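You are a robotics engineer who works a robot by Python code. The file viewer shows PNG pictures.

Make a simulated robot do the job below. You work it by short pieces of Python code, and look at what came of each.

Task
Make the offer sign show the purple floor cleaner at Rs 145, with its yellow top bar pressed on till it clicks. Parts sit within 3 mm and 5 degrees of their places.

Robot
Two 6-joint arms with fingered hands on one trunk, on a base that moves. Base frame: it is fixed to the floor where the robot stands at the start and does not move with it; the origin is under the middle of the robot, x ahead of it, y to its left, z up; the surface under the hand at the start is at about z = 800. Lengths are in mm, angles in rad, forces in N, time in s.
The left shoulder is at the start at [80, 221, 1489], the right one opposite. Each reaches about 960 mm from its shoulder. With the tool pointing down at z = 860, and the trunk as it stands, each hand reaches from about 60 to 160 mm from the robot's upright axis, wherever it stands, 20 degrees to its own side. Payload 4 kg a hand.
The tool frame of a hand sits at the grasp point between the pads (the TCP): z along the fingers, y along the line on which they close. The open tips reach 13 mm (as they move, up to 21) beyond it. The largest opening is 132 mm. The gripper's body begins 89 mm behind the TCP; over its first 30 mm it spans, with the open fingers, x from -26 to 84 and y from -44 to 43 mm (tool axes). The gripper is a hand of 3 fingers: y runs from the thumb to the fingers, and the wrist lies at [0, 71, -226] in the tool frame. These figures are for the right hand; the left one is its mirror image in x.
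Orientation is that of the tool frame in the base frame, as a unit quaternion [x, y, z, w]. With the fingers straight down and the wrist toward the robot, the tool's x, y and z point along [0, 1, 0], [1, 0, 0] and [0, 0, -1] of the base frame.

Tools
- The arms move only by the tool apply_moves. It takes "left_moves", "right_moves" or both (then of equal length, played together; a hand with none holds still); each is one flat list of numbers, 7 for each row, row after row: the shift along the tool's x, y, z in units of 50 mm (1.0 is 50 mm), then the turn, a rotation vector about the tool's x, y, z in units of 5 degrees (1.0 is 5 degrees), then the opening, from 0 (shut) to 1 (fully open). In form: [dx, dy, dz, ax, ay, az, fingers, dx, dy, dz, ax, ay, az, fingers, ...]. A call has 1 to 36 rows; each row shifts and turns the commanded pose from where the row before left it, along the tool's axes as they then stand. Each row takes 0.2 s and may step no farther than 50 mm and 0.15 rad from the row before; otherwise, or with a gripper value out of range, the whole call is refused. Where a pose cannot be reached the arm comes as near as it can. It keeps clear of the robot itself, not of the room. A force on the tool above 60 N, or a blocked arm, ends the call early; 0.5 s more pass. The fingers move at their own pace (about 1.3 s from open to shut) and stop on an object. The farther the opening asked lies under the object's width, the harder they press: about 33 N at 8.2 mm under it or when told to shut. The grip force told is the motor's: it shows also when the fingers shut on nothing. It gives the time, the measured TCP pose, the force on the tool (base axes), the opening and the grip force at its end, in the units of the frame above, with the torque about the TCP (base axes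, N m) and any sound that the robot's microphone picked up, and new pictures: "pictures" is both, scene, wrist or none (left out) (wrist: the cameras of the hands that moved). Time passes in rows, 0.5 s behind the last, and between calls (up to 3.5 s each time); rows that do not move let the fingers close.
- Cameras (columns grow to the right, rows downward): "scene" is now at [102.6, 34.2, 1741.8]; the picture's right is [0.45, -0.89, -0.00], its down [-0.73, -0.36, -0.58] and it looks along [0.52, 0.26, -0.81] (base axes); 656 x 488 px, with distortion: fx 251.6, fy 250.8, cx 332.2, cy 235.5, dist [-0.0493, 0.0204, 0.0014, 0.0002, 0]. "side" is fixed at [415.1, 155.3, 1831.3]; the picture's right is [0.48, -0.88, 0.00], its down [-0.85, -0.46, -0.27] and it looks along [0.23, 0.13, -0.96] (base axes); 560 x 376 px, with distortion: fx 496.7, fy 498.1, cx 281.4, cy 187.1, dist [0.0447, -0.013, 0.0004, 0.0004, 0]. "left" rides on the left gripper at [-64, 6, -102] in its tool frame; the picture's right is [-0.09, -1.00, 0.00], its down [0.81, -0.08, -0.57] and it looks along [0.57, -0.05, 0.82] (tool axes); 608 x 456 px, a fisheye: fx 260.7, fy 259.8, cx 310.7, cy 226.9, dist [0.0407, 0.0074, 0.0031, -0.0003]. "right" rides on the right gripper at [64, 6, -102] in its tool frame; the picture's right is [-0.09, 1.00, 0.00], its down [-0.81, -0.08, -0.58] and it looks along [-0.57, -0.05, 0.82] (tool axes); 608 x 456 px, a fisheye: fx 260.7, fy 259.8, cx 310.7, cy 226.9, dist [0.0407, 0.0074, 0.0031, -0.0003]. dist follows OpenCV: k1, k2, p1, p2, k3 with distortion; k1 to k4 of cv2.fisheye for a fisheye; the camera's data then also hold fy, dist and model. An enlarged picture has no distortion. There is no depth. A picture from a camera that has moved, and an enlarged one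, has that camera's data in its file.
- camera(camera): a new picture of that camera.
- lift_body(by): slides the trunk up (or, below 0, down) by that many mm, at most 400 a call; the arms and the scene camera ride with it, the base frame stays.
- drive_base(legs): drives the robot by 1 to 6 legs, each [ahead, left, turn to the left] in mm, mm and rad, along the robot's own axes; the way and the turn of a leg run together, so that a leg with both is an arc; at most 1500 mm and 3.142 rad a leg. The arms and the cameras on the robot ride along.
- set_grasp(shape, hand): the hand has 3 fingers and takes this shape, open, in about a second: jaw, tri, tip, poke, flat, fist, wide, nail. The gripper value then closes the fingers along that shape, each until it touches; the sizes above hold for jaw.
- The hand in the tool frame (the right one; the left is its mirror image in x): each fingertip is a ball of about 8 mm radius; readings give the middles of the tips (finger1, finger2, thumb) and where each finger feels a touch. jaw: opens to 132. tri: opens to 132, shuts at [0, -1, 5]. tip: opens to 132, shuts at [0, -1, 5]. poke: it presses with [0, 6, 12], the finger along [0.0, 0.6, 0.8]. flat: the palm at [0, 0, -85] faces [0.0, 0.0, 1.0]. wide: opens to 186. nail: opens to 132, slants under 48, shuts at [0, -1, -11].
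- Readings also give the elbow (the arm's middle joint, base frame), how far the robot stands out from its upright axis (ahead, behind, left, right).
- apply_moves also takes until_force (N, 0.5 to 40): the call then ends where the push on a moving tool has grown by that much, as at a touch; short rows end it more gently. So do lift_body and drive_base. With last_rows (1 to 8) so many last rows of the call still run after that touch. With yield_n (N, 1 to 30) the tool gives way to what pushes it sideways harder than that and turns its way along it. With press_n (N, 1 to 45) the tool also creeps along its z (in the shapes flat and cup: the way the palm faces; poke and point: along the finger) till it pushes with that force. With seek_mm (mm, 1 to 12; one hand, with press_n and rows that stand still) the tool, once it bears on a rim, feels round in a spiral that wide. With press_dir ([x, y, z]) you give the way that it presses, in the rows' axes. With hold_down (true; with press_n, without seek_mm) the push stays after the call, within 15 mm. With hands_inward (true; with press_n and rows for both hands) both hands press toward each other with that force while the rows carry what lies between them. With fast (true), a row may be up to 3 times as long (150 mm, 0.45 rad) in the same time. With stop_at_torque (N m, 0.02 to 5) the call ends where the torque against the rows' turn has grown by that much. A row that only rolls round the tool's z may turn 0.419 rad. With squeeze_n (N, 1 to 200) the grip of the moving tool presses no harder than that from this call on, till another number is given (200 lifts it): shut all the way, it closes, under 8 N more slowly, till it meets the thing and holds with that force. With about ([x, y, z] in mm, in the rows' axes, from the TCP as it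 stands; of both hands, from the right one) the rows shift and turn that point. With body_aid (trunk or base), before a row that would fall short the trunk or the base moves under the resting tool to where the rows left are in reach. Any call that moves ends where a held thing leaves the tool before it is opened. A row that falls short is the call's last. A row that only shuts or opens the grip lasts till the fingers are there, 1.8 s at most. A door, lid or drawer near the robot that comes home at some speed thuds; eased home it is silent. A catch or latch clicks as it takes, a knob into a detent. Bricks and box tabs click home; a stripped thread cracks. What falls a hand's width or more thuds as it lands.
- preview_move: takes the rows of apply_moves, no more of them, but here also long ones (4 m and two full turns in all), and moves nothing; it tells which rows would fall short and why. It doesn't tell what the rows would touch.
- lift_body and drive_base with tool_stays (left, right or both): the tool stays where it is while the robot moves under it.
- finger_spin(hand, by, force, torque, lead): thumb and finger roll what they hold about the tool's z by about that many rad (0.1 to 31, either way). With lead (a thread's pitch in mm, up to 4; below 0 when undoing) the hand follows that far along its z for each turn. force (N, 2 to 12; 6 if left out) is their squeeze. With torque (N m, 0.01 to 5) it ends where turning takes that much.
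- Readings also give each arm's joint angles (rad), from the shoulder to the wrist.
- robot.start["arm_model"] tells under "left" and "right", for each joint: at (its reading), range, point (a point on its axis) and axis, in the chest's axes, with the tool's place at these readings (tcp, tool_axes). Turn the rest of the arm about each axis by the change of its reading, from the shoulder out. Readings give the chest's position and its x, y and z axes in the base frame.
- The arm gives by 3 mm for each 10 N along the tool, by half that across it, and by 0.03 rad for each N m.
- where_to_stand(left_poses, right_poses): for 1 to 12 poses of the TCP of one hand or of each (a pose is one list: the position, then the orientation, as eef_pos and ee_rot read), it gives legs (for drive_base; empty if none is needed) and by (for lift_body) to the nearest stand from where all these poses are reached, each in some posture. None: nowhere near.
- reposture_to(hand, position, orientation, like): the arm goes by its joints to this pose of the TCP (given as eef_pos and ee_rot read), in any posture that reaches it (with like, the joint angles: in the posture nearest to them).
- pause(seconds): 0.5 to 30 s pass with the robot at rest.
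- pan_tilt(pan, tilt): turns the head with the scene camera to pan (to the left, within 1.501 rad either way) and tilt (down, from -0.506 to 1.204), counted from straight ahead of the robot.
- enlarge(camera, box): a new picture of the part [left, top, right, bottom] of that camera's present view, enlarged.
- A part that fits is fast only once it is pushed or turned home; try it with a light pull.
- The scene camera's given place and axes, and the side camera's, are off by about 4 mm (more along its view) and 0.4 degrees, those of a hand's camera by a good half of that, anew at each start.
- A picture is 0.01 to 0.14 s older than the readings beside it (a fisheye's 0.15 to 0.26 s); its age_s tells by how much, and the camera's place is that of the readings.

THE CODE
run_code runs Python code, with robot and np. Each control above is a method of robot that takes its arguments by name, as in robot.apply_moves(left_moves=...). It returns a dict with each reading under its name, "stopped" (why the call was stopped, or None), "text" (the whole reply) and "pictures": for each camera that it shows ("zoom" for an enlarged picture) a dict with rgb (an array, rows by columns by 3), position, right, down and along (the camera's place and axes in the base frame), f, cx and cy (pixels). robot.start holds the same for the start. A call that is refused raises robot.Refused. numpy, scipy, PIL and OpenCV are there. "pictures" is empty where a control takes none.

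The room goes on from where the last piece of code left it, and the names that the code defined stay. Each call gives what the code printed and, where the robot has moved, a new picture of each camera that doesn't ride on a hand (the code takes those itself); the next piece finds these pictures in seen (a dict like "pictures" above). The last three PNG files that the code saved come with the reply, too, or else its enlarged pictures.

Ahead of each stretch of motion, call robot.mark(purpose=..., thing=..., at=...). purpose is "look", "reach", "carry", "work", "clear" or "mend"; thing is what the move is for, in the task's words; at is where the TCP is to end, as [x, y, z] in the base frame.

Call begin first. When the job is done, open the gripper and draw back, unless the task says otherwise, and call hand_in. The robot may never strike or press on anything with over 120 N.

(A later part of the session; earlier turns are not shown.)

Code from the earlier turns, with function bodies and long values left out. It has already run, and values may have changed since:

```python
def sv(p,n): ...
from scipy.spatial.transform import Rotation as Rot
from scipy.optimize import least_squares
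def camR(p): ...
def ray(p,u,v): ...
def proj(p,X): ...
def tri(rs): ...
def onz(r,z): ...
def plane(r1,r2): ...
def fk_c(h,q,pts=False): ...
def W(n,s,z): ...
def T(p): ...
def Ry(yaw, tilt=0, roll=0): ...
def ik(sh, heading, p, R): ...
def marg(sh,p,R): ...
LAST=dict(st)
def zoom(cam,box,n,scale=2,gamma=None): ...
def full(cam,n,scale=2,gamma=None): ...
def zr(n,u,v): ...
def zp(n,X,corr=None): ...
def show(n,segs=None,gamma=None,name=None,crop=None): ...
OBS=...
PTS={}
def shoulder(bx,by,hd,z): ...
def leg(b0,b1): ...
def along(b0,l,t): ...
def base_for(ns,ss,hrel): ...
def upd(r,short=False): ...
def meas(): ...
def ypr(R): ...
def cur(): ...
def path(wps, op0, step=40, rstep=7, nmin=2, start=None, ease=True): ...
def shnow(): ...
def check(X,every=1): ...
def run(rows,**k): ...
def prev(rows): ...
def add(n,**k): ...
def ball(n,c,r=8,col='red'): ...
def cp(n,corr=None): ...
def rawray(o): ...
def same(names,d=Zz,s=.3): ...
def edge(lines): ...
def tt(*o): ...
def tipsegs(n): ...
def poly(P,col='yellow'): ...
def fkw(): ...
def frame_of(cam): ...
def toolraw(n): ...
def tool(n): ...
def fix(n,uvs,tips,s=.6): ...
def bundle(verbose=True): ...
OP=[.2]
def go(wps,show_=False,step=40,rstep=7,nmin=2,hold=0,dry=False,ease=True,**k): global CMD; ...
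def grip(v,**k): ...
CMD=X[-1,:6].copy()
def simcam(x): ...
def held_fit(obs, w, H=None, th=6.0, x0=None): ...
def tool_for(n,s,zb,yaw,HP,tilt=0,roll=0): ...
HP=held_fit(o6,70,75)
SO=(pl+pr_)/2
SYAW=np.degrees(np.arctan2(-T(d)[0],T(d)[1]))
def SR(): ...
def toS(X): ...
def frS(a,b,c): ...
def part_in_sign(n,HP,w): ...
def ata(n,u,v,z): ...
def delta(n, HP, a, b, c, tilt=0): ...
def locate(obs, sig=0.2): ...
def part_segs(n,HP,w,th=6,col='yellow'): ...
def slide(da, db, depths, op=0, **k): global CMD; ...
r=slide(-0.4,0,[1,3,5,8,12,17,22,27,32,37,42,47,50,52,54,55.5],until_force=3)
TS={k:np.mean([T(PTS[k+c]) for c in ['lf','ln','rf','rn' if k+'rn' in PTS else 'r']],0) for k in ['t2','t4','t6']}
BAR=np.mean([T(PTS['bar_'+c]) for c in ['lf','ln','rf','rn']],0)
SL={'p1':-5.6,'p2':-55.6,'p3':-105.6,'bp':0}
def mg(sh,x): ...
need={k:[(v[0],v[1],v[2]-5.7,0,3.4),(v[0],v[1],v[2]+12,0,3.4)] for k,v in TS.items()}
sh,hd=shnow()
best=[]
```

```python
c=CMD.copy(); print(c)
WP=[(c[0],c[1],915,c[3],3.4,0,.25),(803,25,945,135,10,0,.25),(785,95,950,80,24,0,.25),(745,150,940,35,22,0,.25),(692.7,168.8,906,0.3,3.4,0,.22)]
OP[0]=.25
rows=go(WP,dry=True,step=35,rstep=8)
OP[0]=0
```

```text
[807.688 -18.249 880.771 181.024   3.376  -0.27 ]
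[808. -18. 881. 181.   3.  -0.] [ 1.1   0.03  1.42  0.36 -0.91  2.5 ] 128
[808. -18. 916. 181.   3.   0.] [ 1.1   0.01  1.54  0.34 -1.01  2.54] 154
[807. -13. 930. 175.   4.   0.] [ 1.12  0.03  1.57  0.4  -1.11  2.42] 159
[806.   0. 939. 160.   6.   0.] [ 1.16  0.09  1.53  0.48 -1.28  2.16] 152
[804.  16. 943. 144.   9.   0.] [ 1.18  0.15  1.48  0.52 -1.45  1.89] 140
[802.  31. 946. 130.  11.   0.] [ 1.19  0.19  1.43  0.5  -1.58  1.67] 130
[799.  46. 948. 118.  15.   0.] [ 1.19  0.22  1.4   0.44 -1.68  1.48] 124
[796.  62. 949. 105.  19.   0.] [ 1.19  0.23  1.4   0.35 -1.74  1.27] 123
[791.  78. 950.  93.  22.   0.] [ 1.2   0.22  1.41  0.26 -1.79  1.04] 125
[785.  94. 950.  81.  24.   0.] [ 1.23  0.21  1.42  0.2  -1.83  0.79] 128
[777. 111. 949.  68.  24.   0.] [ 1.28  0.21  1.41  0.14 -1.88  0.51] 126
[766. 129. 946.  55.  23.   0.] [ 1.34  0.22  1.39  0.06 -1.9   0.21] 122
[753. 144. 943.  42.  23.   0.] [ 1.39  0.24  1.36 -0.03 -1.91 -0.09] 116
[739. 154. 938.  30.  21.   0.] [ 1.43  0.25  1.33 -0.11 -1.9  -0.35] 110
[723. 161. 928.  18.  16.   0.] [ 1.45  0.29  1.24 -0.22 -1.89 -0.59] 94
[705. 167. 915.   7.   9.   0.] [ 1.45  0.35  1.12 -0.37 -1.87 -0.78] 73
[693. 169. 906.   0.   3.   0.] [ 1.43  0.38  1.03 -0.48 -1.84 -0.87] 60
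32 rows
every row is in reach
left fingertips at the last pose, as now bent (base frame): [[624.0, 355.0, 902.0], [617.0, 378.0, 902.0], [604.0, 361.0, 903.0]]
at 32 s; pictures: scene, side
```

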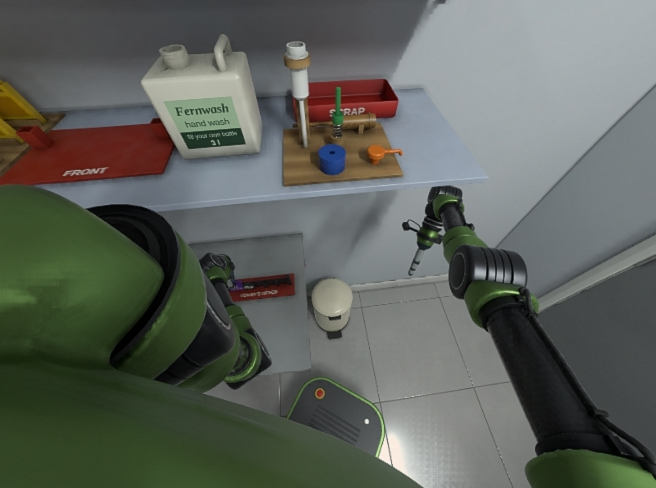

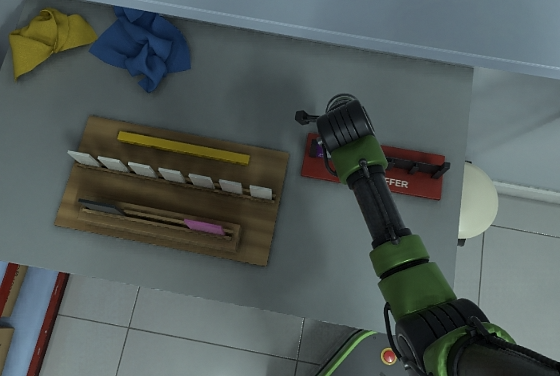

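```python
robot.mark(purpose='clear',thing='purple floor cleaner card',at=W(c[0],c[1]-3,915).tolist())
r=grip(.25)
r=go(WP[:1],step=20)
zoom('left',[262,75,392,300],'h10',1.2,gamma=.7)
robot.mark(purpose='reach',thing='digit 5 tile',at=W(692.7,168.8,877).tolist())
r=go(WP[1:],step=35,rstep=8)
zoom('left',[235,130,395,290],'h11',2,gamma=.8)
zoom('scene',[205,255,315,325],'s4',1.5,gamma=0.7)
```

```text
stopped: None | t 33.6 | TCP nsz [807.7 -20.4 880.5] | F nsz [ 1.   0.2 -0.3] tq [-0.01  0.    0.  ] | gap 34.1 grip 0.0
  axes nsz x [ 0.02  -1.    -0.007] y [-0.998 -0.021  0.059] z [-0.059  0.005 -0.998] q [1.084, 0.024, 0.0, 1.431, 0.356, -0.902, 2.512] chest [322.6, -266.2, 1561.9]
   left_mean force [0.49, -0.76, -0.06]
   right_mean force [-0.16, -0.2, -0.29]
   left joints allow a turn about the tool's z of [5.76, -0.175]
stopped: None | t 34.5 | TCP nsz [809.3 -18.3 913.4] | F nsz [-0.4  1.   0. ] tq [-0.03  0.01 -0.01] | gap 34.7 grip 0.1
  axes nsz x [ 0.019 -1.    -0.008] y [-0.998 -0.019  0.057] z [-0.058  0.007 -0.998] q [1.084, 0.012, 0.0, 1.541, 0.333, -0.993, 2.553] chest [322.5, -266.3, 1561.9]
   left joints allow a turn about the tool's z of [1.92, -0.175]
  cmd [807.7 -18.2 915.  181.    3.4   0. ] read [ 809.3  -18.3  913.4 -178.9    3.3   -0.4]
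stopped: None | t 39.9 | TCP nsz [692.1 167.7 905.9] | F nsz [ 0.8 -0.1 -0.8] tq [-0.01  0.   -0.01] | gap 27.5 grip 0.2
  axes nsz x [-0.009  1.    -0.005] y [0.998 0.009 0.058] z [ 0.058 -0.004 -0.998] q [1.424, 0.365, 0.0, 1.056, -0.476, -1.85, -0.869] chest [321.5, -266.8, 1562.8]
   left joints allow a turn about the tool's z of [2.094, -0.698]
  cmd [692.7 168.8 906.    0.3   3.4   0. ] read [692.1 167.7 905.9   0.5   3.3  -0.3]
at 40 s; pictures: scene, side, h10.png, h11.png, s4.png
```

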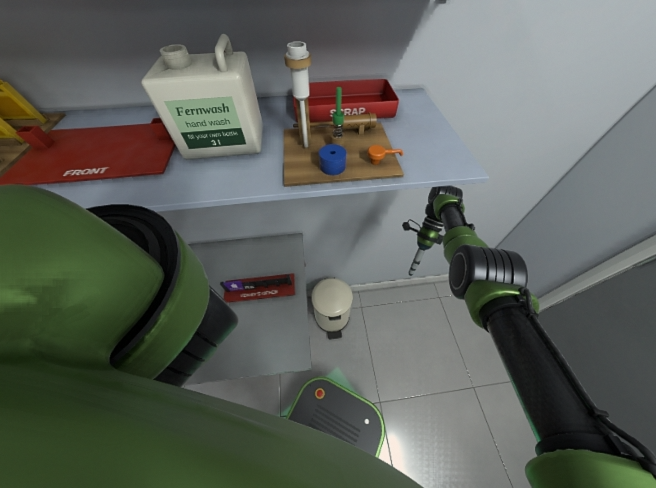

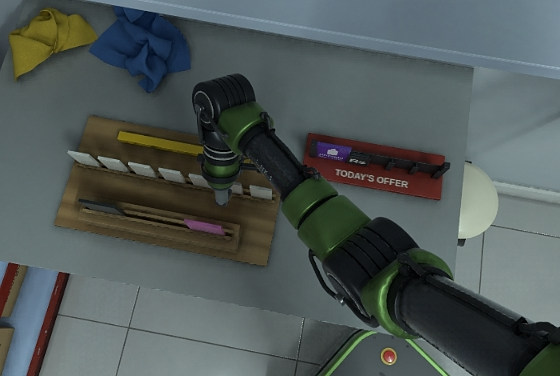

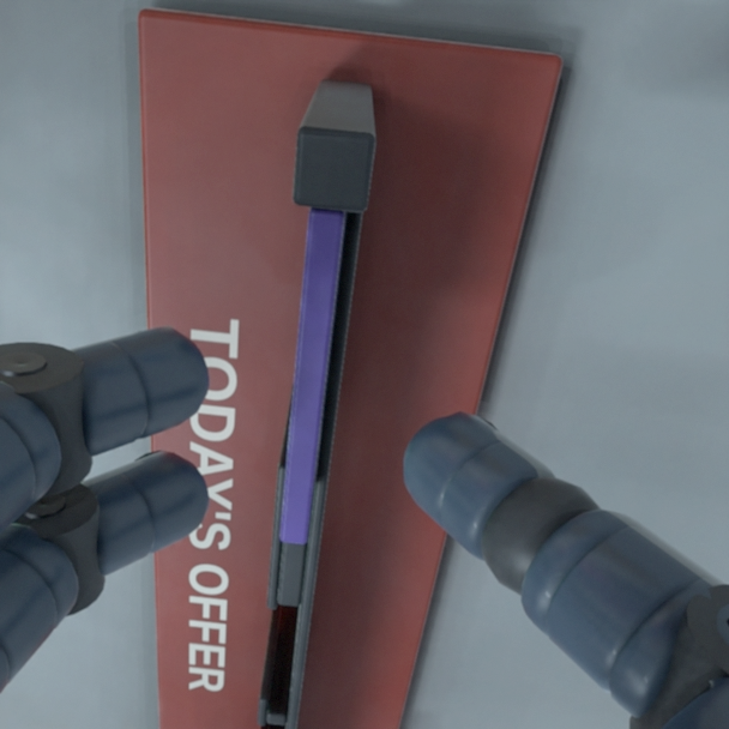

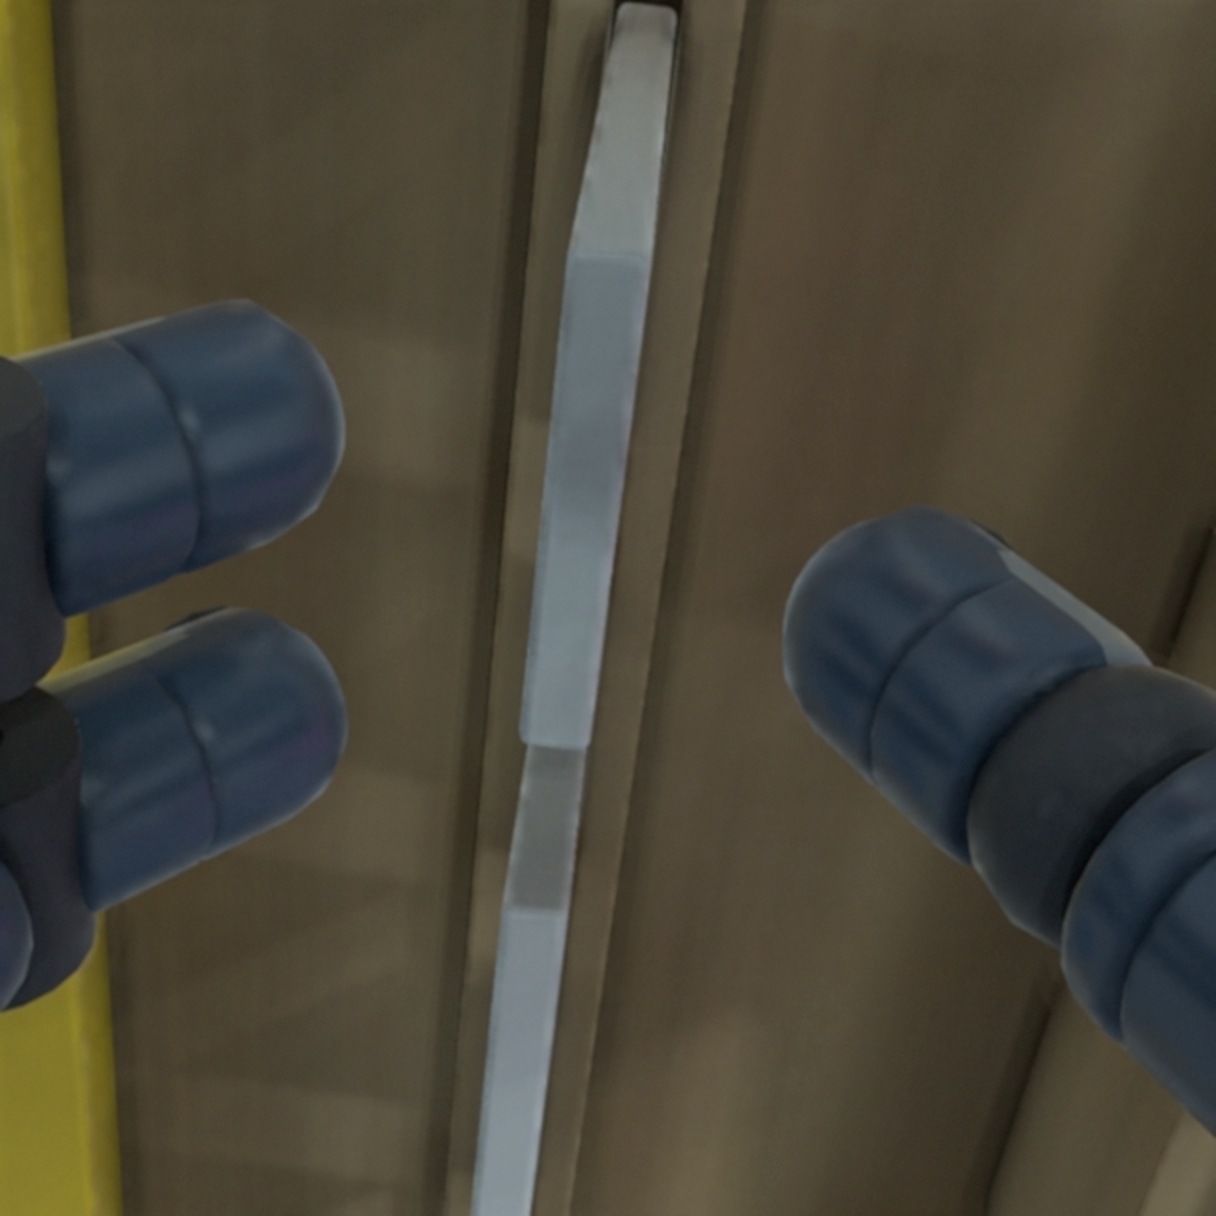

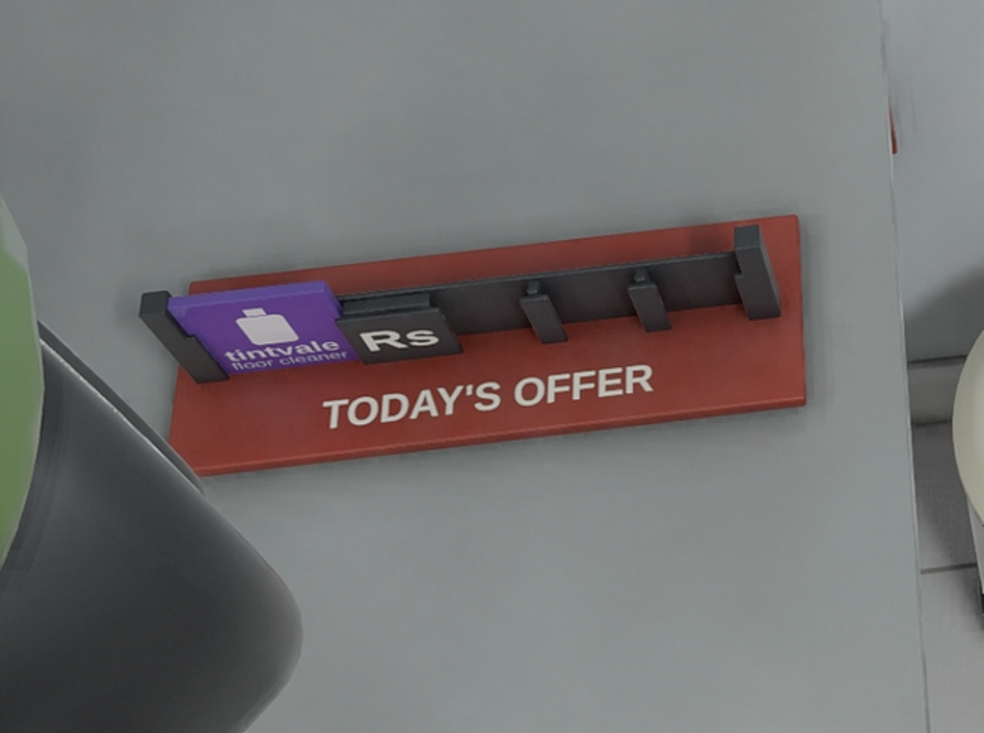

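```python
locate([('h11',570,251,'t6rf'),('h11',650,257,'t6rn'),('h11',521,742,'t6lf'),('h11',587,749,'t6ln'),('h11',504,906,'t5rf'),('h11',566,910,'t5rn')])
def pick_pose(n,top,yaw=0.25,tilt=3.4,inhand=(0,0.2,-6.0)):
    p,R=tool(n); now=np.r_[T(p),ypr(R)]; Rt=Ry(yaw,tilt); tg=np.r_[T(W(*top)-Rt@np.array(inhand)),yaw,tilt,0]
    return CMD+tg-now
g=pick_pose('h11',TS['t6']); print(g-CMD)
r=go([tuple(g)+(.17,)],step=12)
zoom('left',[235,130,395,290],'h12',1.5,gamma=.8)
```

```text
locate shift [1.67 0.87 1.05] [-0.05 -0.01  0.22] res [0.47, 0.83, 0.28, 0.63, 0.54, 0.23]
tool [692.43 166.06 907.67] [ 0.6   3.34 -0.18] cmd [692.7 168.8 906.    0.3   3.4   0. ]
[  0.382   2.726 -30.788  -0.349   0.061   0.184]
stopped: None | t 41.1 | TCP nsz [691.7 170.1 875.6] | F nsz [ 0.2 -0.1  0. ] tq [0.01 0.01 0.01] | gap 22.9 grip 0.0
  axes nsz x [0.003 1.    0.007] y [ 0.998 -0.003  0.057] z [ 0.057  0.007 -0.998] q [1.424, 0.408, 0.0, 0.897, -0.475, -1.738, -0.819] chest [321.4, -266.7, 1562.8]
   left joints allow a turn about the tool's z of [2.094, -4.014]
  cmd [693.1 171.5 875.2  -0.    3.5   0.2] read [691.7 170.1 875.6  -0.2   3.3   0.4]
at 41 s; pictures: scene, side, h12.png
```

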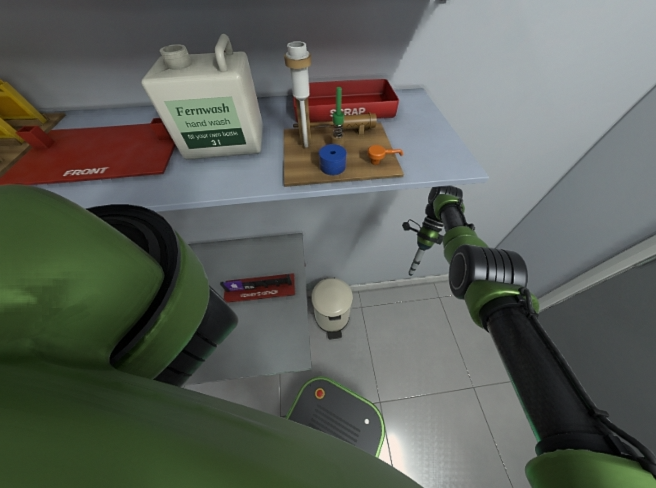

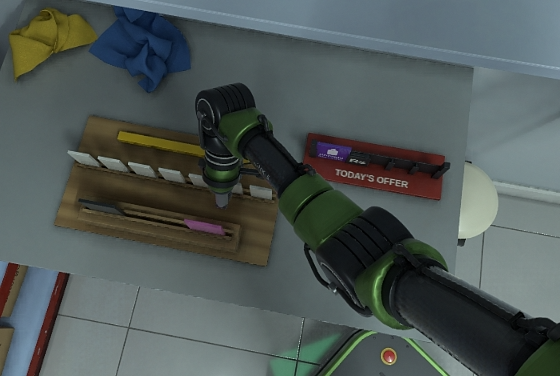

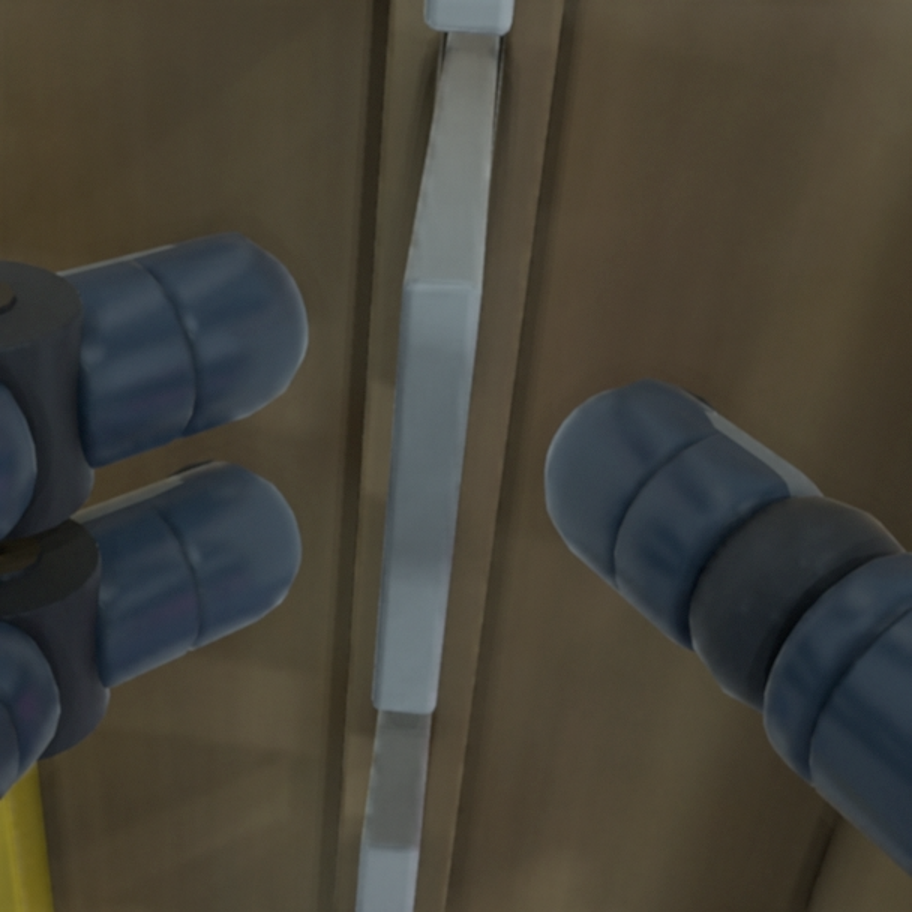

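```python
r=grip(0,squeeze_n=15)
c=CMD.copy()
WP=[(c[0],c[1],900,c[3],3.4,0,0),(c[0]+10,c[1]-3,950,-6,6,0,0),(735,90,975,-48,5,0,0),(785,-80,975,-108,3.4,0,0),(808,-205,972,-152,3.4,0,0)]
rows=go(WP,dry=True,step=32,rstep=7.5)
b2=base_for(488,8,-43); print(b2,T([b2[0],b2[1],0]))
b0=np.array(LAST['robot x, y, heading']); l=leg(b0,b2); print(l)
for t in (0,.5,1):
    b=along(b0,l,t); print(ik(shoulder(*b,1560),b[2],W(*WP[-1][:3]),Ry(*WP[-1][3:6])))
sh=shoulder(*b2,1560)
for k,v in need.items(): print(k,[ik(sh,b2[2],W(*x[:3]),Ry(*x[3:]))[0][[0,3,4,5,6]].round(2).tolist()+[round(ik(sh,b2[2],W(*x[:3]),Ry(*x[3:]))[1])] for x in v])
```

```text
stopped: None | t 42.6 | TCP nsz [691.7 170.1 875.1] | F nsz [ 0.3 -1.   0.3] tq [ 0.    0.   -0.01] | gap 3.5 grip 15.0
  axes nsz x [0.003 1.    0.007] y [ 0.998 -0.003  0.057] z [ 0.057  0.007 -0.998] q [1.424, 0.408, 0.0, 0.895, -0.475, -1.737, -0.819] chest [321.5, -266.5, 1562.7]
   left_mean force [0.06, 0.11, 0.25]
   left_touch [[-11.7, 4.4, 3.6], [11.9, 4.2, 4.2], [-0.3, -1.5, 4.2]]
   right_mean force [-0.16, 0.02, -0.28]
   left joints allow a turn about the tool's z of [2.094, -4.014]
[693. 172. 875.  -0.   3.   0.] [ 1.43  0.42  0.87 -0.47 -1.73 -0.82] 38
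[695. 171. 920.  -1.   4.   0.] [ 1.43  0.37  1.09 -0.49 -1.86 -0.91] 68
[709. 163. 958. -11.   6.   0.] [ 1.4   0.32  1.28 -0.53 -1.9  -1.11] 100
[720. 136. 970. -27.   6.   0.] [ 1.33  0.26  1.4  -0.58 -1.85 -1.32] 124
[732. 100. 975. -43.   5.   0.] [ 1.24  0.18  1.52 -0.61 -1.76 -1.52] 149
[744.  64. 975. -59.   5.   0.] [ 1.15  0.11  1.6  -0.62 -1.68 -1.68] 168
[757.  22. 975. -74.   4.   0.] [ 1.05  0.05  1.68 -0.61 -1.59 -1.81] 185
[771. -24. 975. -89.   4.   0.] [ 0.93 -0.01  1.74 -0.6  -1.51 -1.94] 200
[ 782.  -69.  975. -104.    3.    0.] [ 0.82 -0.05  1.79 -0.56 -1.43 -2.07] 212
[ 792. -112.  975. -119.    3.    0.] [ 0.72 -0.08  1.82 -0.51 -1.35 -2.21] 220
[ 800. -155.  974. -135.    3.    0.] [ 0.62 -0.1   1.83 -0.44 -1.27 -2.36] 224
[ 807. -195.  972. -149.    3.    0.] [ 0.54 -0.11  1.83 -0.36 -1.2  -2.51] 224
23 rows
every row is in reach
left fingertips at the last pose, as now bent (base frame): [[818.0, 41.0, 968.0], [835.0, 25.0, 968.0], [839.0, 46.0, 968.0]]
[292.888 -11.154  -0.451] [276.576 -97.023   0.   ]
[-115.25504973274501, 231.8812048633164, -0.17116761164053423]
(array([ 0.518, -0.105,  0.   ,  1.835, -0.342, -1.191, -2.553]), np.float64(224.47092792573852))
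(array([ 0.263, -0.12 ,  0.   ,  1.85 , -0.498, -1.329, -2.231]), np.float64(228.41435631824146))
(array([ 0.023, -0.059,  0.   ,  1.788, -0.595, -1.496, -1.953]), np.float64(212.31551643582867))
t2 [[1.75, 1.01, -0.53, -1.71, -0.98, 57], [1.75, 1.09, -0.54, -1.76, -1.01, 69]]
t4 [[1.58, 1.41, -0.48, -1.88, -0.87, 125], [1.58, 1.47, -0.49, -1.92, -0.9, 139]]
t6 [[1.3, 1.63, -0.35, -1.99, -0.61, 173], [1.3, 1.69, -0.36, -2.04, -0.63, 188]]
p1 [[0.3, 1.67, -0.35, -0.91, -2.53, 183], [0.3, 1.93, -0.3, -1.13, -2.62, 249]]
p2 [[0.16, 1.61, -0.43, -0.97, -2.38, 169], [0.16, 1.87, -0.38, -1.18, -2.48, 232]]
p3 [[0.04, 1.53, -0.48, -1.02, -2.25, 150], [0.04, 1.79, -0.43, -1.23, -2.37, 212]]
bp [[0.29, 1.69, -0.4, -0.85, -2.49, 188], [0.29, 1.84, -0.36, -0.97, -2.55, 227]]
bar0 [[1.44, 0.88, -0.43, -1.74, -0.64, 39], [1.44, 0.98, -0.43, -1.81, -0.67, 53]]
at 43 s; pictures: scene, side
```

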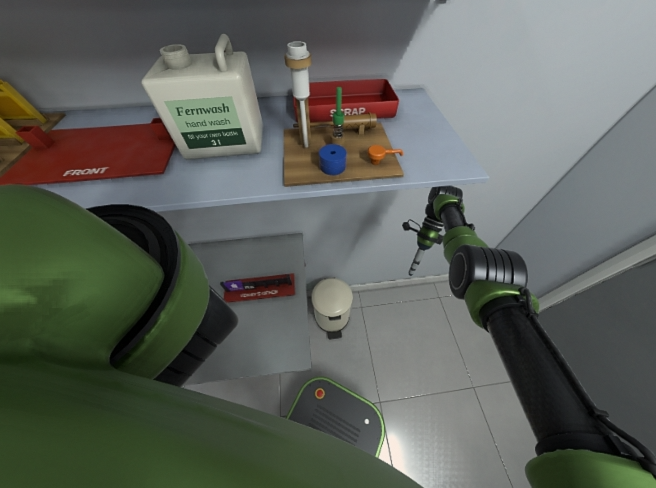

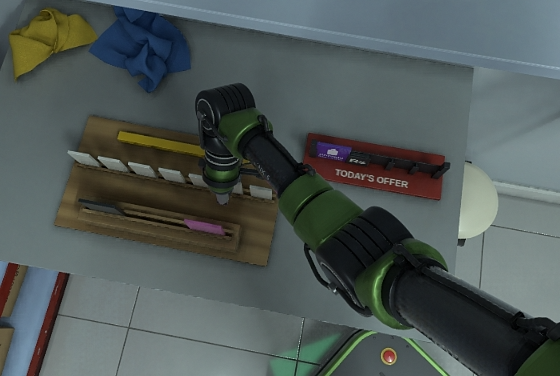

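```python
robot.mark(purpose='carry',thing='digit 5 tile',at=frS(0,-105.6,-6).tolist())
r=go(WP,step=32,rstep=7.5)
b2=base_for(488,0,-43)
if not r['stopped']:
    r=upd(robot.drive_base(legs=[leg(np.array(LAST['robot x, y, heading']),b2)],tool_stays='left'))
    print(cur(),LAST['robot x, y, heading'],T(shnow()[0]),T(LAST['right_elbow']),LAST['right_ft_force'])
full('left','h13',1.5,gamma=.7)
```

```text
stopped: None | t 47.9 | TCP nsz [ 809.2 -207.2  970.4] | F nsz [ 0.   0.8 -0.5] tq [0.   0.01 0.02] | gap 1.9 grip 15.0
  axes nsz x [ 0.468 -0.884 -0.003] y [-0.882 -0.468  0.06 ] z [-0.054 -0.025 -0.998] q [0.506, -0.101, 0.0, 1.831, -0.349, -1.187, -2.541] chest [321.5, -266.4, 1562.2]
   left_touch [[-12.8, 4.0, 5.1], [11.4, 3.6, 4.3], [0.0, -1.6, 3.8]]
   left joints allow a turn about the tool's z of [0.349, -1.396]
  cmd [ 808.  -205.   972.  -152.     3.4    0. ] read [ 809.2 -207.2  970.4 -152.1    3.4   -0.2]
stopped: None | t 53.8 | TCP nsz [ 809.4 -207.9  971.7] | F nsz [ 0.  -0.6 -0.7] tq [0.03 0.01 0.01] | gap 1.9 grip 14.6
  axes nsz x [ 0.46  -0.888 -0.003] y [-0.886 -0.46   0.055] z [-0.05  -0.023 -0.998] q [0.028, -0.063, 0.0, 1.792, -0.597, -1.489, -1.957] chest [300.2, -15.8, 1563.7]
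   left_touch [[-11.2, 3.1, 4.6], [12.2, 3.4, 4.9], [-0.2, -3.6, 4.4]]
[ 809.381 -207.91   971.7   -152.579    3.174   -0.162] [296.9, -15.2, -0.457] [ 491.249    1.716 1561.7  ] [ 491.561 -467.642 1404.3  ] [-0.2, -0.7, -0.2]
at 54 s; pictures: scene, side, h13.png
```

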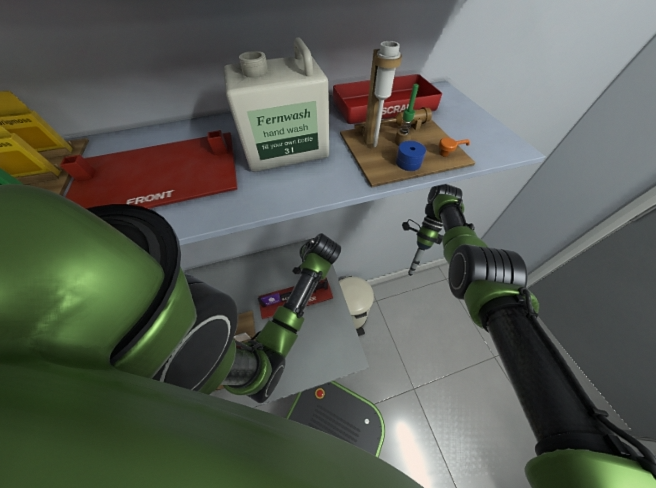

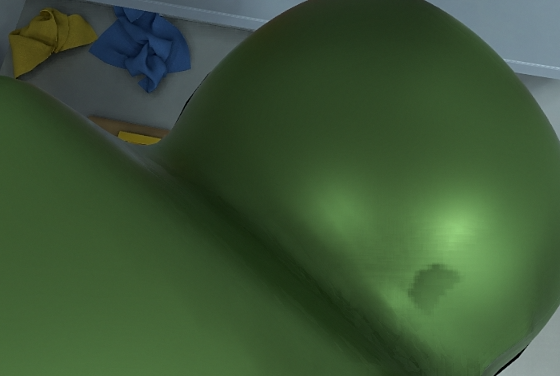

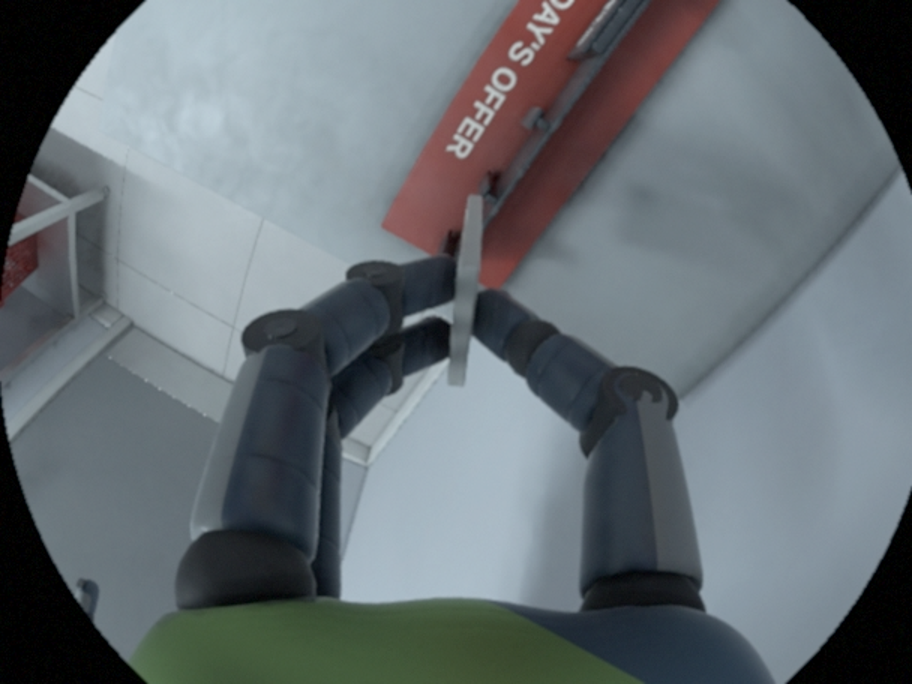

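```python
zoom('left',[268,115,358,205],'h13a',1.5,gamma=.8)
zoom('left',[262,180,352,270],'h13b',1.5,gamma=.8)
zoom('left',[250,0,440,170],'h13c',2,gamma=.7)
```

```text
at 54 s; pictures: h13a.png, h13b.png, h13c.png
```

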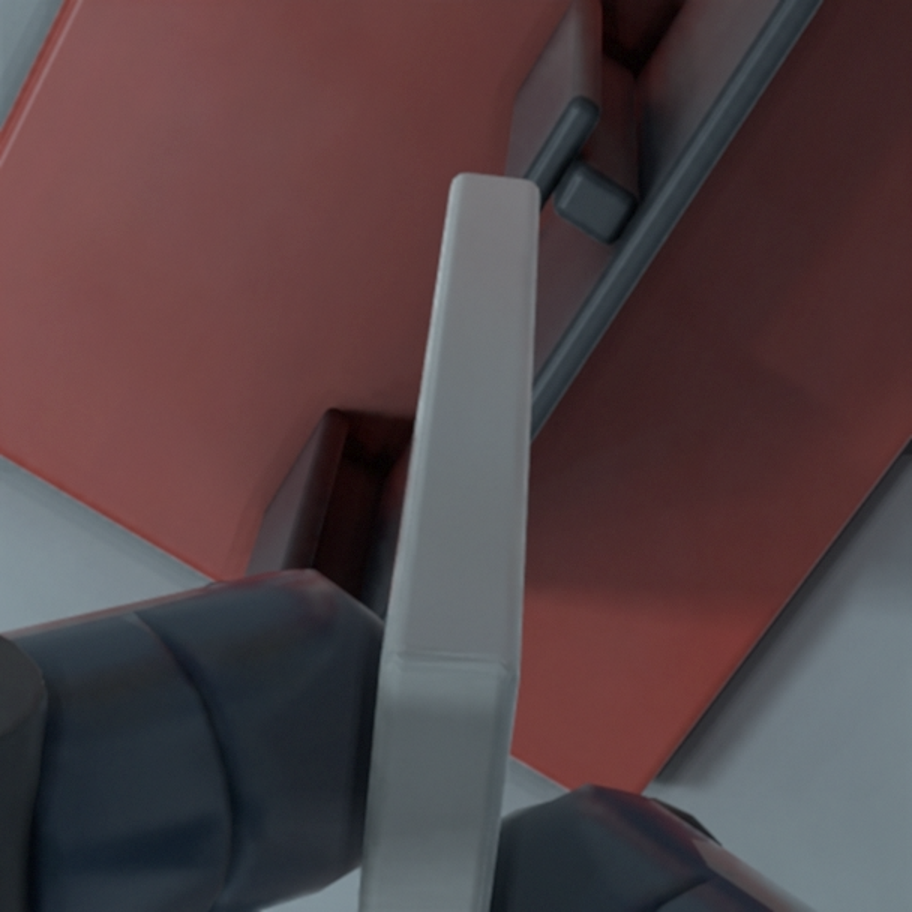

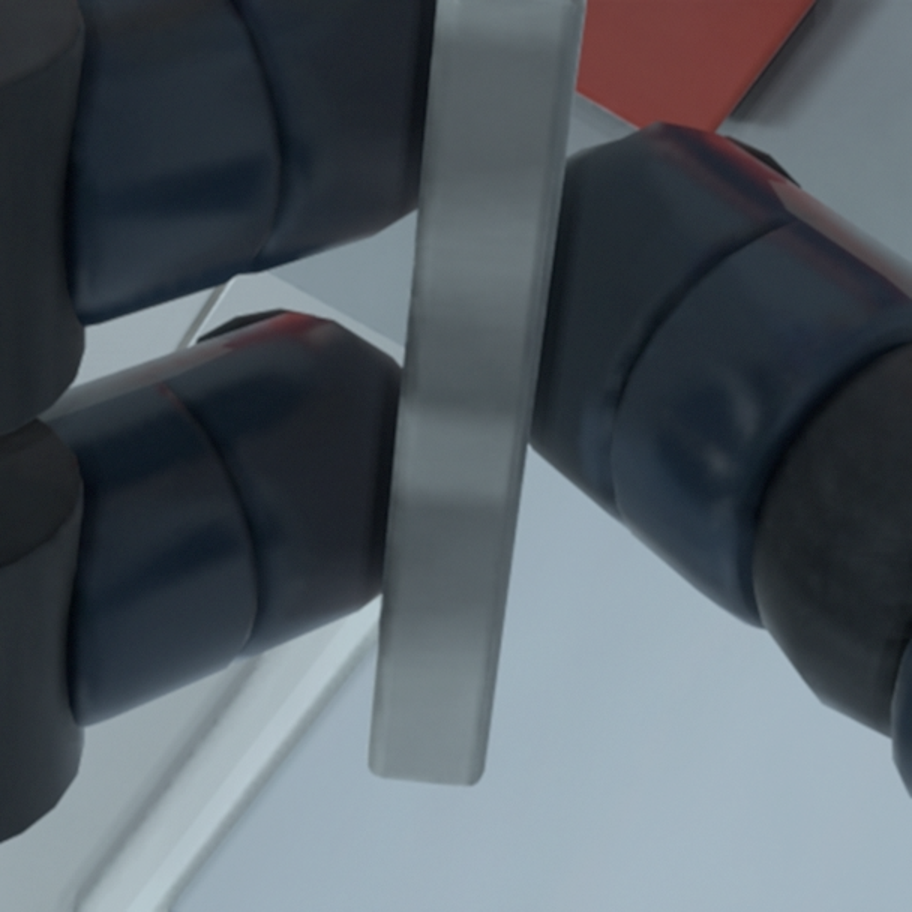

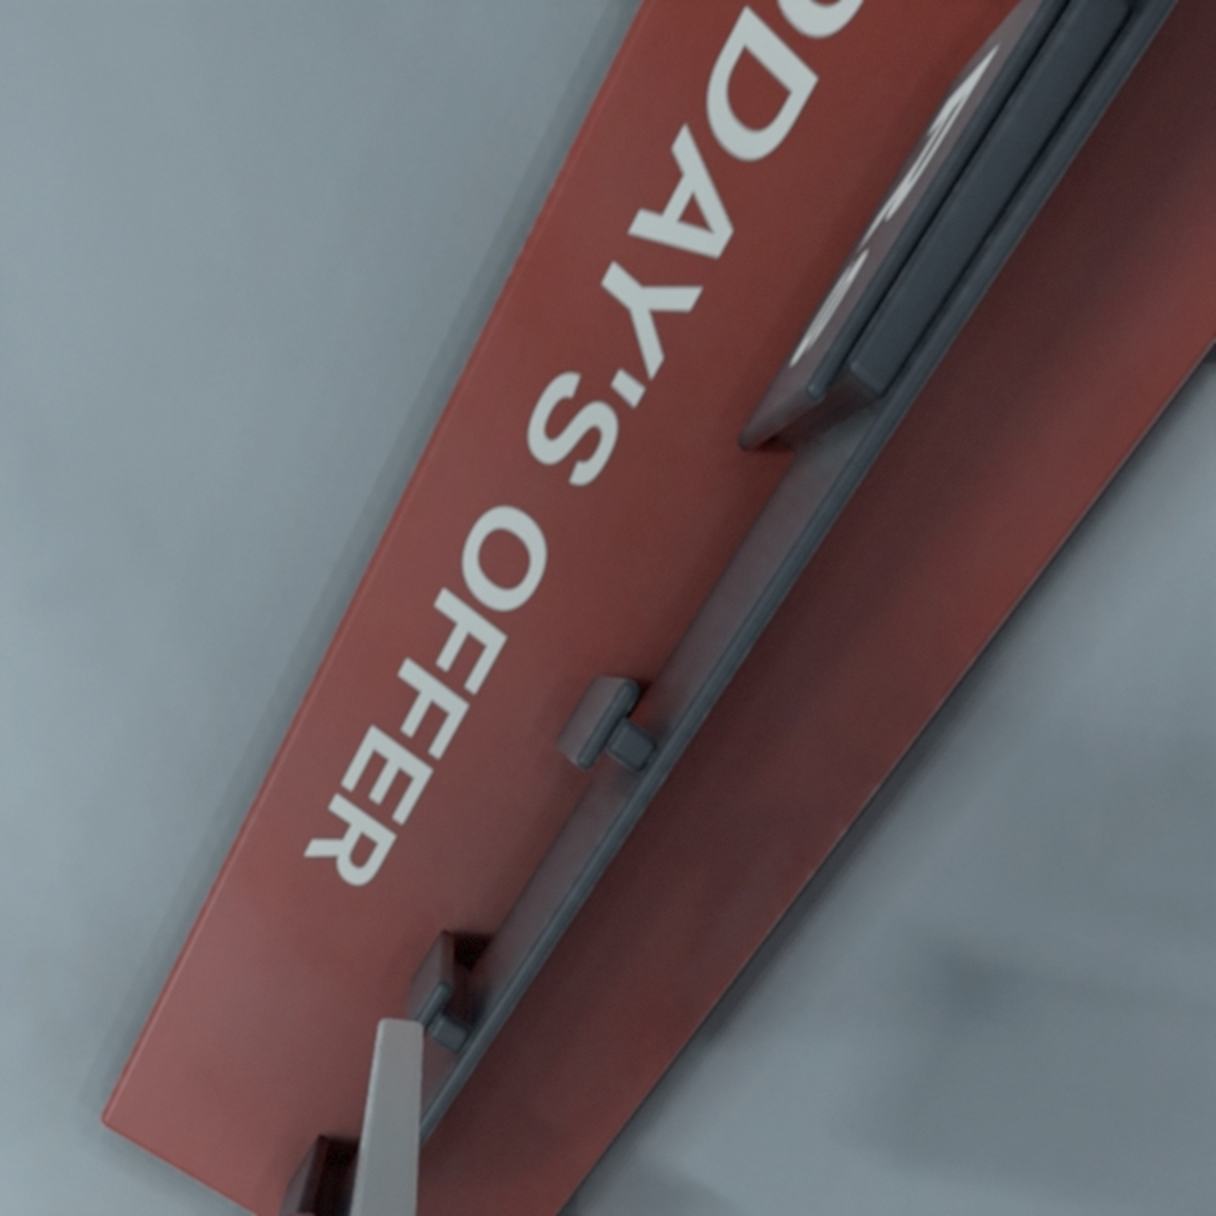

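```python
add('h13c',Rtail=(303,854),F1bl=(443,588),F1tl=(508,638),F2tl=(470,706),Ebl=(367,725),base_fr=(103,1120),lip2_bl=(445,931),rpost_bot_l=(320,1136))
add('h13c',rib1_fl=(623,717),rib1_bl=(657,741),rib1_br=(639,771),rib1_fr=(605,750))
add('h13a',rib2_fl=(579,160),rib2_bl=(640,199),rib2_br=(612,247),rib2_fr=(553,209))
add('h7b',rib1_fl=(573,217),rib1_bl=(637,222),rib1_fr=(570,251),rib1_br=(633,257),rib2_fl=(540,556),rib2_bl=(597,561),rib2_fr=(538,583),rib2_br=(594,589))
add('h7b',Rtail=(306,180),base_fr=(211,541),base_br=(941,621),rpost_fl=(463,1047),rpost_bl=(574,1056),rpost_fr=(457,1104),rpost_br=(565,1114),Ebl=(310,20))
add('h7a',lpost_fl=(415,298),lpost_bl=(676,322),lpost_fr=(393,572),lpost_br=(645,598),Ttl=(192,1048))
bundle(['xx'])
def signframe():
    global SO,SYAW
    pl=np.mean([PTS['lpost_'+k] for k in ['fl','fr','bl','br']],0); pr_=np.mean([PTS['rpost_'+k] for k in ['fl','fr','bl','br']],0)
    SO=(pl+pr_)/2; d=pl-pr_; SYAW=np.degrees(np.arctan2(-T(d)[0],T(d)[1])); print('sign centre',T(SO),'yaw',SYAW,'post dist',np.linalg.norm(d))
signframe()
for k in PTS:
    if k[:3] in('lpo','rpo','rib','Rta','F1t'): print(k,toS(PTS[k]).round(2),tri([zr(*o) for o in OBS[k]])[1])
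print('Rs block end',ata('h13c',846,367,-26.5),ata('h13c',884,395,-26.5))
print('lip2 top',ata('h13a',581,96,-28),ata('h13a',601,110,-28),ata('h13a',541,205,-28),ata('h13a',524,178,-28))
print('backplate top',[ata('h13a',*uv,-24) for uv in [(781,0),(822,0),(535,385),(532,442)]])
o_=[('h13a',453,172,(-1,1,1)),('h13a',539,179,(-1,-1,1)),('h13a',384,652,(-1,1,0)),('h13a',518,661,(-1,-1,0)),('h13b',368,777,(1,1,0)),('h13b',482,787,(1,-1,0))]
held_fit(o_,44); HP=held_fit(o_,44,75)
p,R=tool('h13a'); print(T(p),ypr(R),CMD)
```

```text
left [-1.71  -1.446 -2.693] [-0.224 -0.006  0.507]
right [-0.657 -0.015 -1.582] [-0.125 -0.109 -0.045]
side [ 1.802 -2.228  1.913] [-0.416 -0.268 -0.066]
scene [1.365 0.809 1.321] [ 0.123 -0.098 -0.151]
sign centre [ 809.98  -114.862  887.317] yaw 0.7945128826720308 post dist 268.3878095074771
Rtail [-37.02 -78.17 -75.34] [0.22, 0.1, 0.43, 0.36, 0.99, 0.06, 0.36, 0.08]
F1tl [-23.12 -28.21 -75.57] [0.93, 0.58, 0.05, 1.71, 1.15]
rpost_bl [   5.78 -128.62   -0.23] [0.3, 0.05, 0.15, 0.46, 0.19, 0.39]
rpost_fl [  -5.78 -128.44    0.04] [0.35, 0.21, 0.04, 0.97, 0.18, 0.33]
rpost_bot_l [  -6.03 -124.93  -75.75] [0.17, 0.34, 0.23, 0.04, 0.55]
rpost_bot_r [  -6.16 -140.07  -75.8 ] [0.47, 0.15, 0.27, 0.35]
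lpost_bot_r [ -5.92 124.66 -75.57] [0.12, 0.12]
lpost_bot_l [ -5.73 139.73 -76.29] [0.21, 0.69, 0.55]
lpost_bl [  6.   139.94   0.17] [0.33, 0.27, 0.15, 0.24]
lpost_br [  5.93 128.62  -0.15] [0.77, 0.25, 0.45, 0.43]
lpost_fr [ -5.97 128.45  -0.  ] [0.33, 0.27, 0.27, 0.22]
lpost_fl [ -5.96 139.77   0.07] [0.48, 0.33, 0.22, 0.29]
rpost_fr [  -5.93 -139.76    0.21] [0.17, 0.19, 0.15, 0.19]
rpost_br [   5.93 -139.95   -0.1 ] [0.09, 0.2, 0.02, 0.17]
rib1_fl [ -3.48 -28.49 -26.39] [0.26, 0.26]
rib1_bl [  2.65 -28.2  -26.35] [0.13, 0.13]
rib1_br [  2.71 -32.71 -26.13] [0.06, 0.06]
rib1_fr [ -3.33 -33.25 -26.51] [0.09, 0.09]
rib2_fl [ -3.39 -78.5  -25.98] [0.01, 0.01]
rib2_bl [  2.67 -78.38 -26.03] [0.09, 0.09]
rib2_br [  2.76 -82.91 -25.9 ] [0.18, 0.18]
rib2_fr [ -3.21 -82.99 -25.94] [0.15, 0.15]
Rs block end [ -3.16  17.47 -26.5 ] [  3.06  18.01 -26.5 ]
lip2 top [ -5.83 -74.51 -28.  ] [ -3.79 -74.55 -28.  ] [ -3.87 -83.75 -28.  ] [ -6.31 -82.65 -28.  ]
backplate top [array([  3.33, -59.15, -24.  ]), array([  6.11, -57.41, -24.  ]), array([  3.55, -96.02, -24.  ]), array([   6.11, -100.48,  -24.  ])]
top centre [-0.38  0.59 -7.56] rot [ 2.44 -0.57  0.71] H,th [78.8   5.85] bottom centre [-1.14 -2.77 71.16] cost 1.8
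top centre [-0.81  0.62 -8.28] rot [ 2.44 -1.15  0.69] H,th [75.01  5.78] bottom centre [-2.3  -2.57 66.65] cost 2.1
[ 809.866 -209.464  972.273] [-152.612    3.19    -0.139] [ 808.  -205.   972.  -152.     3.4    0. ]
at 54 s; pictures: none, as the robot has not moved
```

```python
locate([('h10',300,126,'lpost_fl'),('h10',377,134,'lpost_bl'),('h10',294,204,'lpost_fr'),('h10',367,212,'lpost_br'),('h10',239,319,'Ttl'),('h10',189,688,'Rtail'),('h10',141,13,'base_fl'),('h10',562,59,'base_bl')])
for c_ in (0,-1,-2): print(c_,ata('h10',280,543,c_),ata('h10',306,545,c_),ata('h10',311,209,c_),ata('h10',344,212,c_))
o12=[('h12',405,281,(-1,1,0)),('h12',481,286,(-1,-1,0)),('h12',372,708,(1,1,0)),('h12',435,713,(1,-1,0))]
held_fit(o12,44,75)
# tile 5 top corners when standing in the groove: where they lie in the tool frame
locate([('h12',405,281,'t6rf'),('h12',481,286,'t6rn'),('h12',372,708,'t6lf'),('h12',435,713,'t6ln'),('h12',361,846,'t5rf'),('h12',418,849,'t5rn'),('h12',424,28,'t7lf'),('h12',511,34,'t7ln')])
p,R=tool('h12'); print(R.T@(np.mean([PTS['t6'+k] for k in ['lf','ln','rf','rn']],0)-p), R.T@[0,0,-1])
print(T(PTS['tray_br']),[T(PTS['t6'+k]).round(1) for k in ['lf','ln','rf','rn']])
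```

```text
locate shift [-0.8   0.07 -1.38] [-0.02 -0.15  0.14] res [0.21, 0.2, 0.13, 0.39, 0.07, 0.04, 0.27, 0.23]
tool [809.26 -21.5  912.78] [-178.71    3.25   -0.42] cmd [ 808.  -205.   972.  -152.     3.4    0. ]
0 [-3.19 57.97  0.  ] [ 2.49 58.21  0.  ] [ -3.06 127.84   0.  ] [  2.41 127.95   0.  ]
-1 [-3.22 57.2  -1.  ] [ 2.5  57.44 -1.  ] [ -3.1 127.6  -1. ] [  2.42 127.72  -1.  ]
-2 [-3.26 56.43 -2.  ] [ 2.5  56.67 -2.  ] [ -3.13 127.37  -2.  ] [  2.43 127.48  -2.  ]
top centre [-0.31  0.04 -5.55] rot [ 0.62  0.11 -0.23] H,th [75.    5.93] bottom centre [-0.16 -0.77 69.45] cost 0.3
locate shift [0.21 0.65 0.52] [ 0.06 -0.02  0.15] res [0.13, 0.5, 0.55, 0.4, 0.56, 0.09, 0.26, 0.87]
tool [692.79 170.02 876.58] [-0.05  3.26  0.39] cmd [ 808.  -205.   972.  -152.     3.4    0. ]
[-1.054  0.229 -6.556] [-0.007 -0.057  0.998]
[802.606  68.455 807.439] [array([695. , 190.7, 883.5]), array([689.8, 190.3, 882.8]), array([695.6, 147.4, 883.3]), array([690.2, 147.2, 883. ])]
at 54 s; pictures: none, as the robot has not moved
```

```python
def held_fit(obs,w,H=75.2,th=5.85,zt=None,roll=0):
    def res(x):
        R=Rot.from_rotvec(np.radians(x[3:6])).as_matrix(); r=[]
        for n,u,v,c in obs:
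            p,Rt=tool(n); o,d=zr(n,u,v); o=Rt.T@(o-p); d=Rt.T@d
            X=x[:3]+R@np.array([c[0]*(w/2-.25),c[1]*x[7]/2,.25+c[2]*(x[6]-.5)])
            r+=list(np.cross(X-o,d)/.2)
        r+=[(x[6]-H)/.3,(x[7]-th)/.3,(x[4]-roll)/.7]
        if zt is not None: r.append((x[2]-zt)/.7)
        return np.array(r)
    s=least_squares(res,[0,0,-5,0,0,0,75,6]); x=s.x
    R=Rot.from_rotvec(np.radians(x[3:6])).as_matrix()
    print('top centre',x[:3].round(2),'rot',x[3:6].round(2),'H,th',x[6:].round(2),'bottom centre',(x[:3]+R@[0,0,x[6]]).round(2),'cost',round(s.cost,1))
    return x[:3],R,x[6]
HP=held_fit(o_,44,zt=-6.5,roll=-.4)
def delta(n,HP,a,b,c,tilt=0):
    p,R=tool(n); now=np.r_[T(p),ypr(R)]; tg=tool_for(*T(frS(a,b,c)),180+SYAW,HP,tilt); d=tg-now; d[3]=(d[3]+180)%360-180
    return CMD+d
t1_=delta('h13a',HP,-0.2,-103.5,6); t2_=delta('h13a',HP,-0.2,-104.2,-18); print(t1_,t2_)
r=go([tuple(t1_)+(0,)],step=20,rstep=7)
r=go([tuple(t2_)+(0,)],step=5,until_force=3)
zoom('left',[268,100,358,190],'h14a',2,gamma=.7)
zoom('left',[240,0,420,190],'h14c',1.5,gamma=.7)
zoom('left',[262,180,352,270],'h14b',1.5,gamma=.7)
```

```text
top centre [-0.55  0.61 -7.8 ] rot [ 2.44 -1.17  0.69] H,th [75.27  5.79] bottom centre [-2.07 -2.61 67.38] cost 3.5
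[ 809.64  -214.587  960.507 -177.93     2.655    1.3  ] [ 809.65  -215.287  936.507 -177.93     2.655    1.3  ]
stopped: None | t 55.1 | TCP nsz [ 809.4 -218.3  960.3] | F nsz [-0.2  1.   0.7] tq [-0.04 -0.03  0.04] | gap 2.7 grip 14.4
  axes nsz x [ 0.029 -0.999  0.023] y [-0.999 -0.028  0.045] z [-0.045 -0.024 -0.999] q [0.056, -0.117, 0.0, 1.813, -0.436, -1.199, -2.347] chest [300.6, -15.8, 1563.7]
   left_touch [[-11.9, 2.9, 4.6], [11.6, 3.1, 3.9], [-0.3, -3.0, 3.5]]
   left joints allow a turn about the tool's z of [0.524, -1.222]
  cmd [ 809.6 -214.6  960.5 -177.9    2.7    1.3] read [ 809.4 -218.3  960.3 -178.4    2.6    1.3]
stopped: None | t 56.8 | TCP nsz [ 811.6 -217.4  936.6] | F nsz [0.  0.1 0.4] tq [-0.   -0.04  0.  ] | gap 2.7 grip 14.8
  axes nsz x [ 0.029 -0.999  0.021] y [-0.999 -0.028  0.046] z [-0.046 -0.022 -0.999] q [0.058, -0.115, 0.0, 1.742, -0.447, -1.136, -2.318] chest [300.6, -15.8, 1563.7]
   left_touch [[-11.4, 2.8, 3.9], [12.1, 2.7, 4.5], [0.3, -2.3, 3.6]]
   left joints allow a turn about the tool's z of [0.524, -1.396]
  cmd [ 809.6 -215.3  936.5 -177.9    2.7    1.3] read [ 811.6 -217.4  936.6 -178.4    2.7    1.2]
at 57 s; pictures: scene, side, h14a.png, h14c.png, h14b.png
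```

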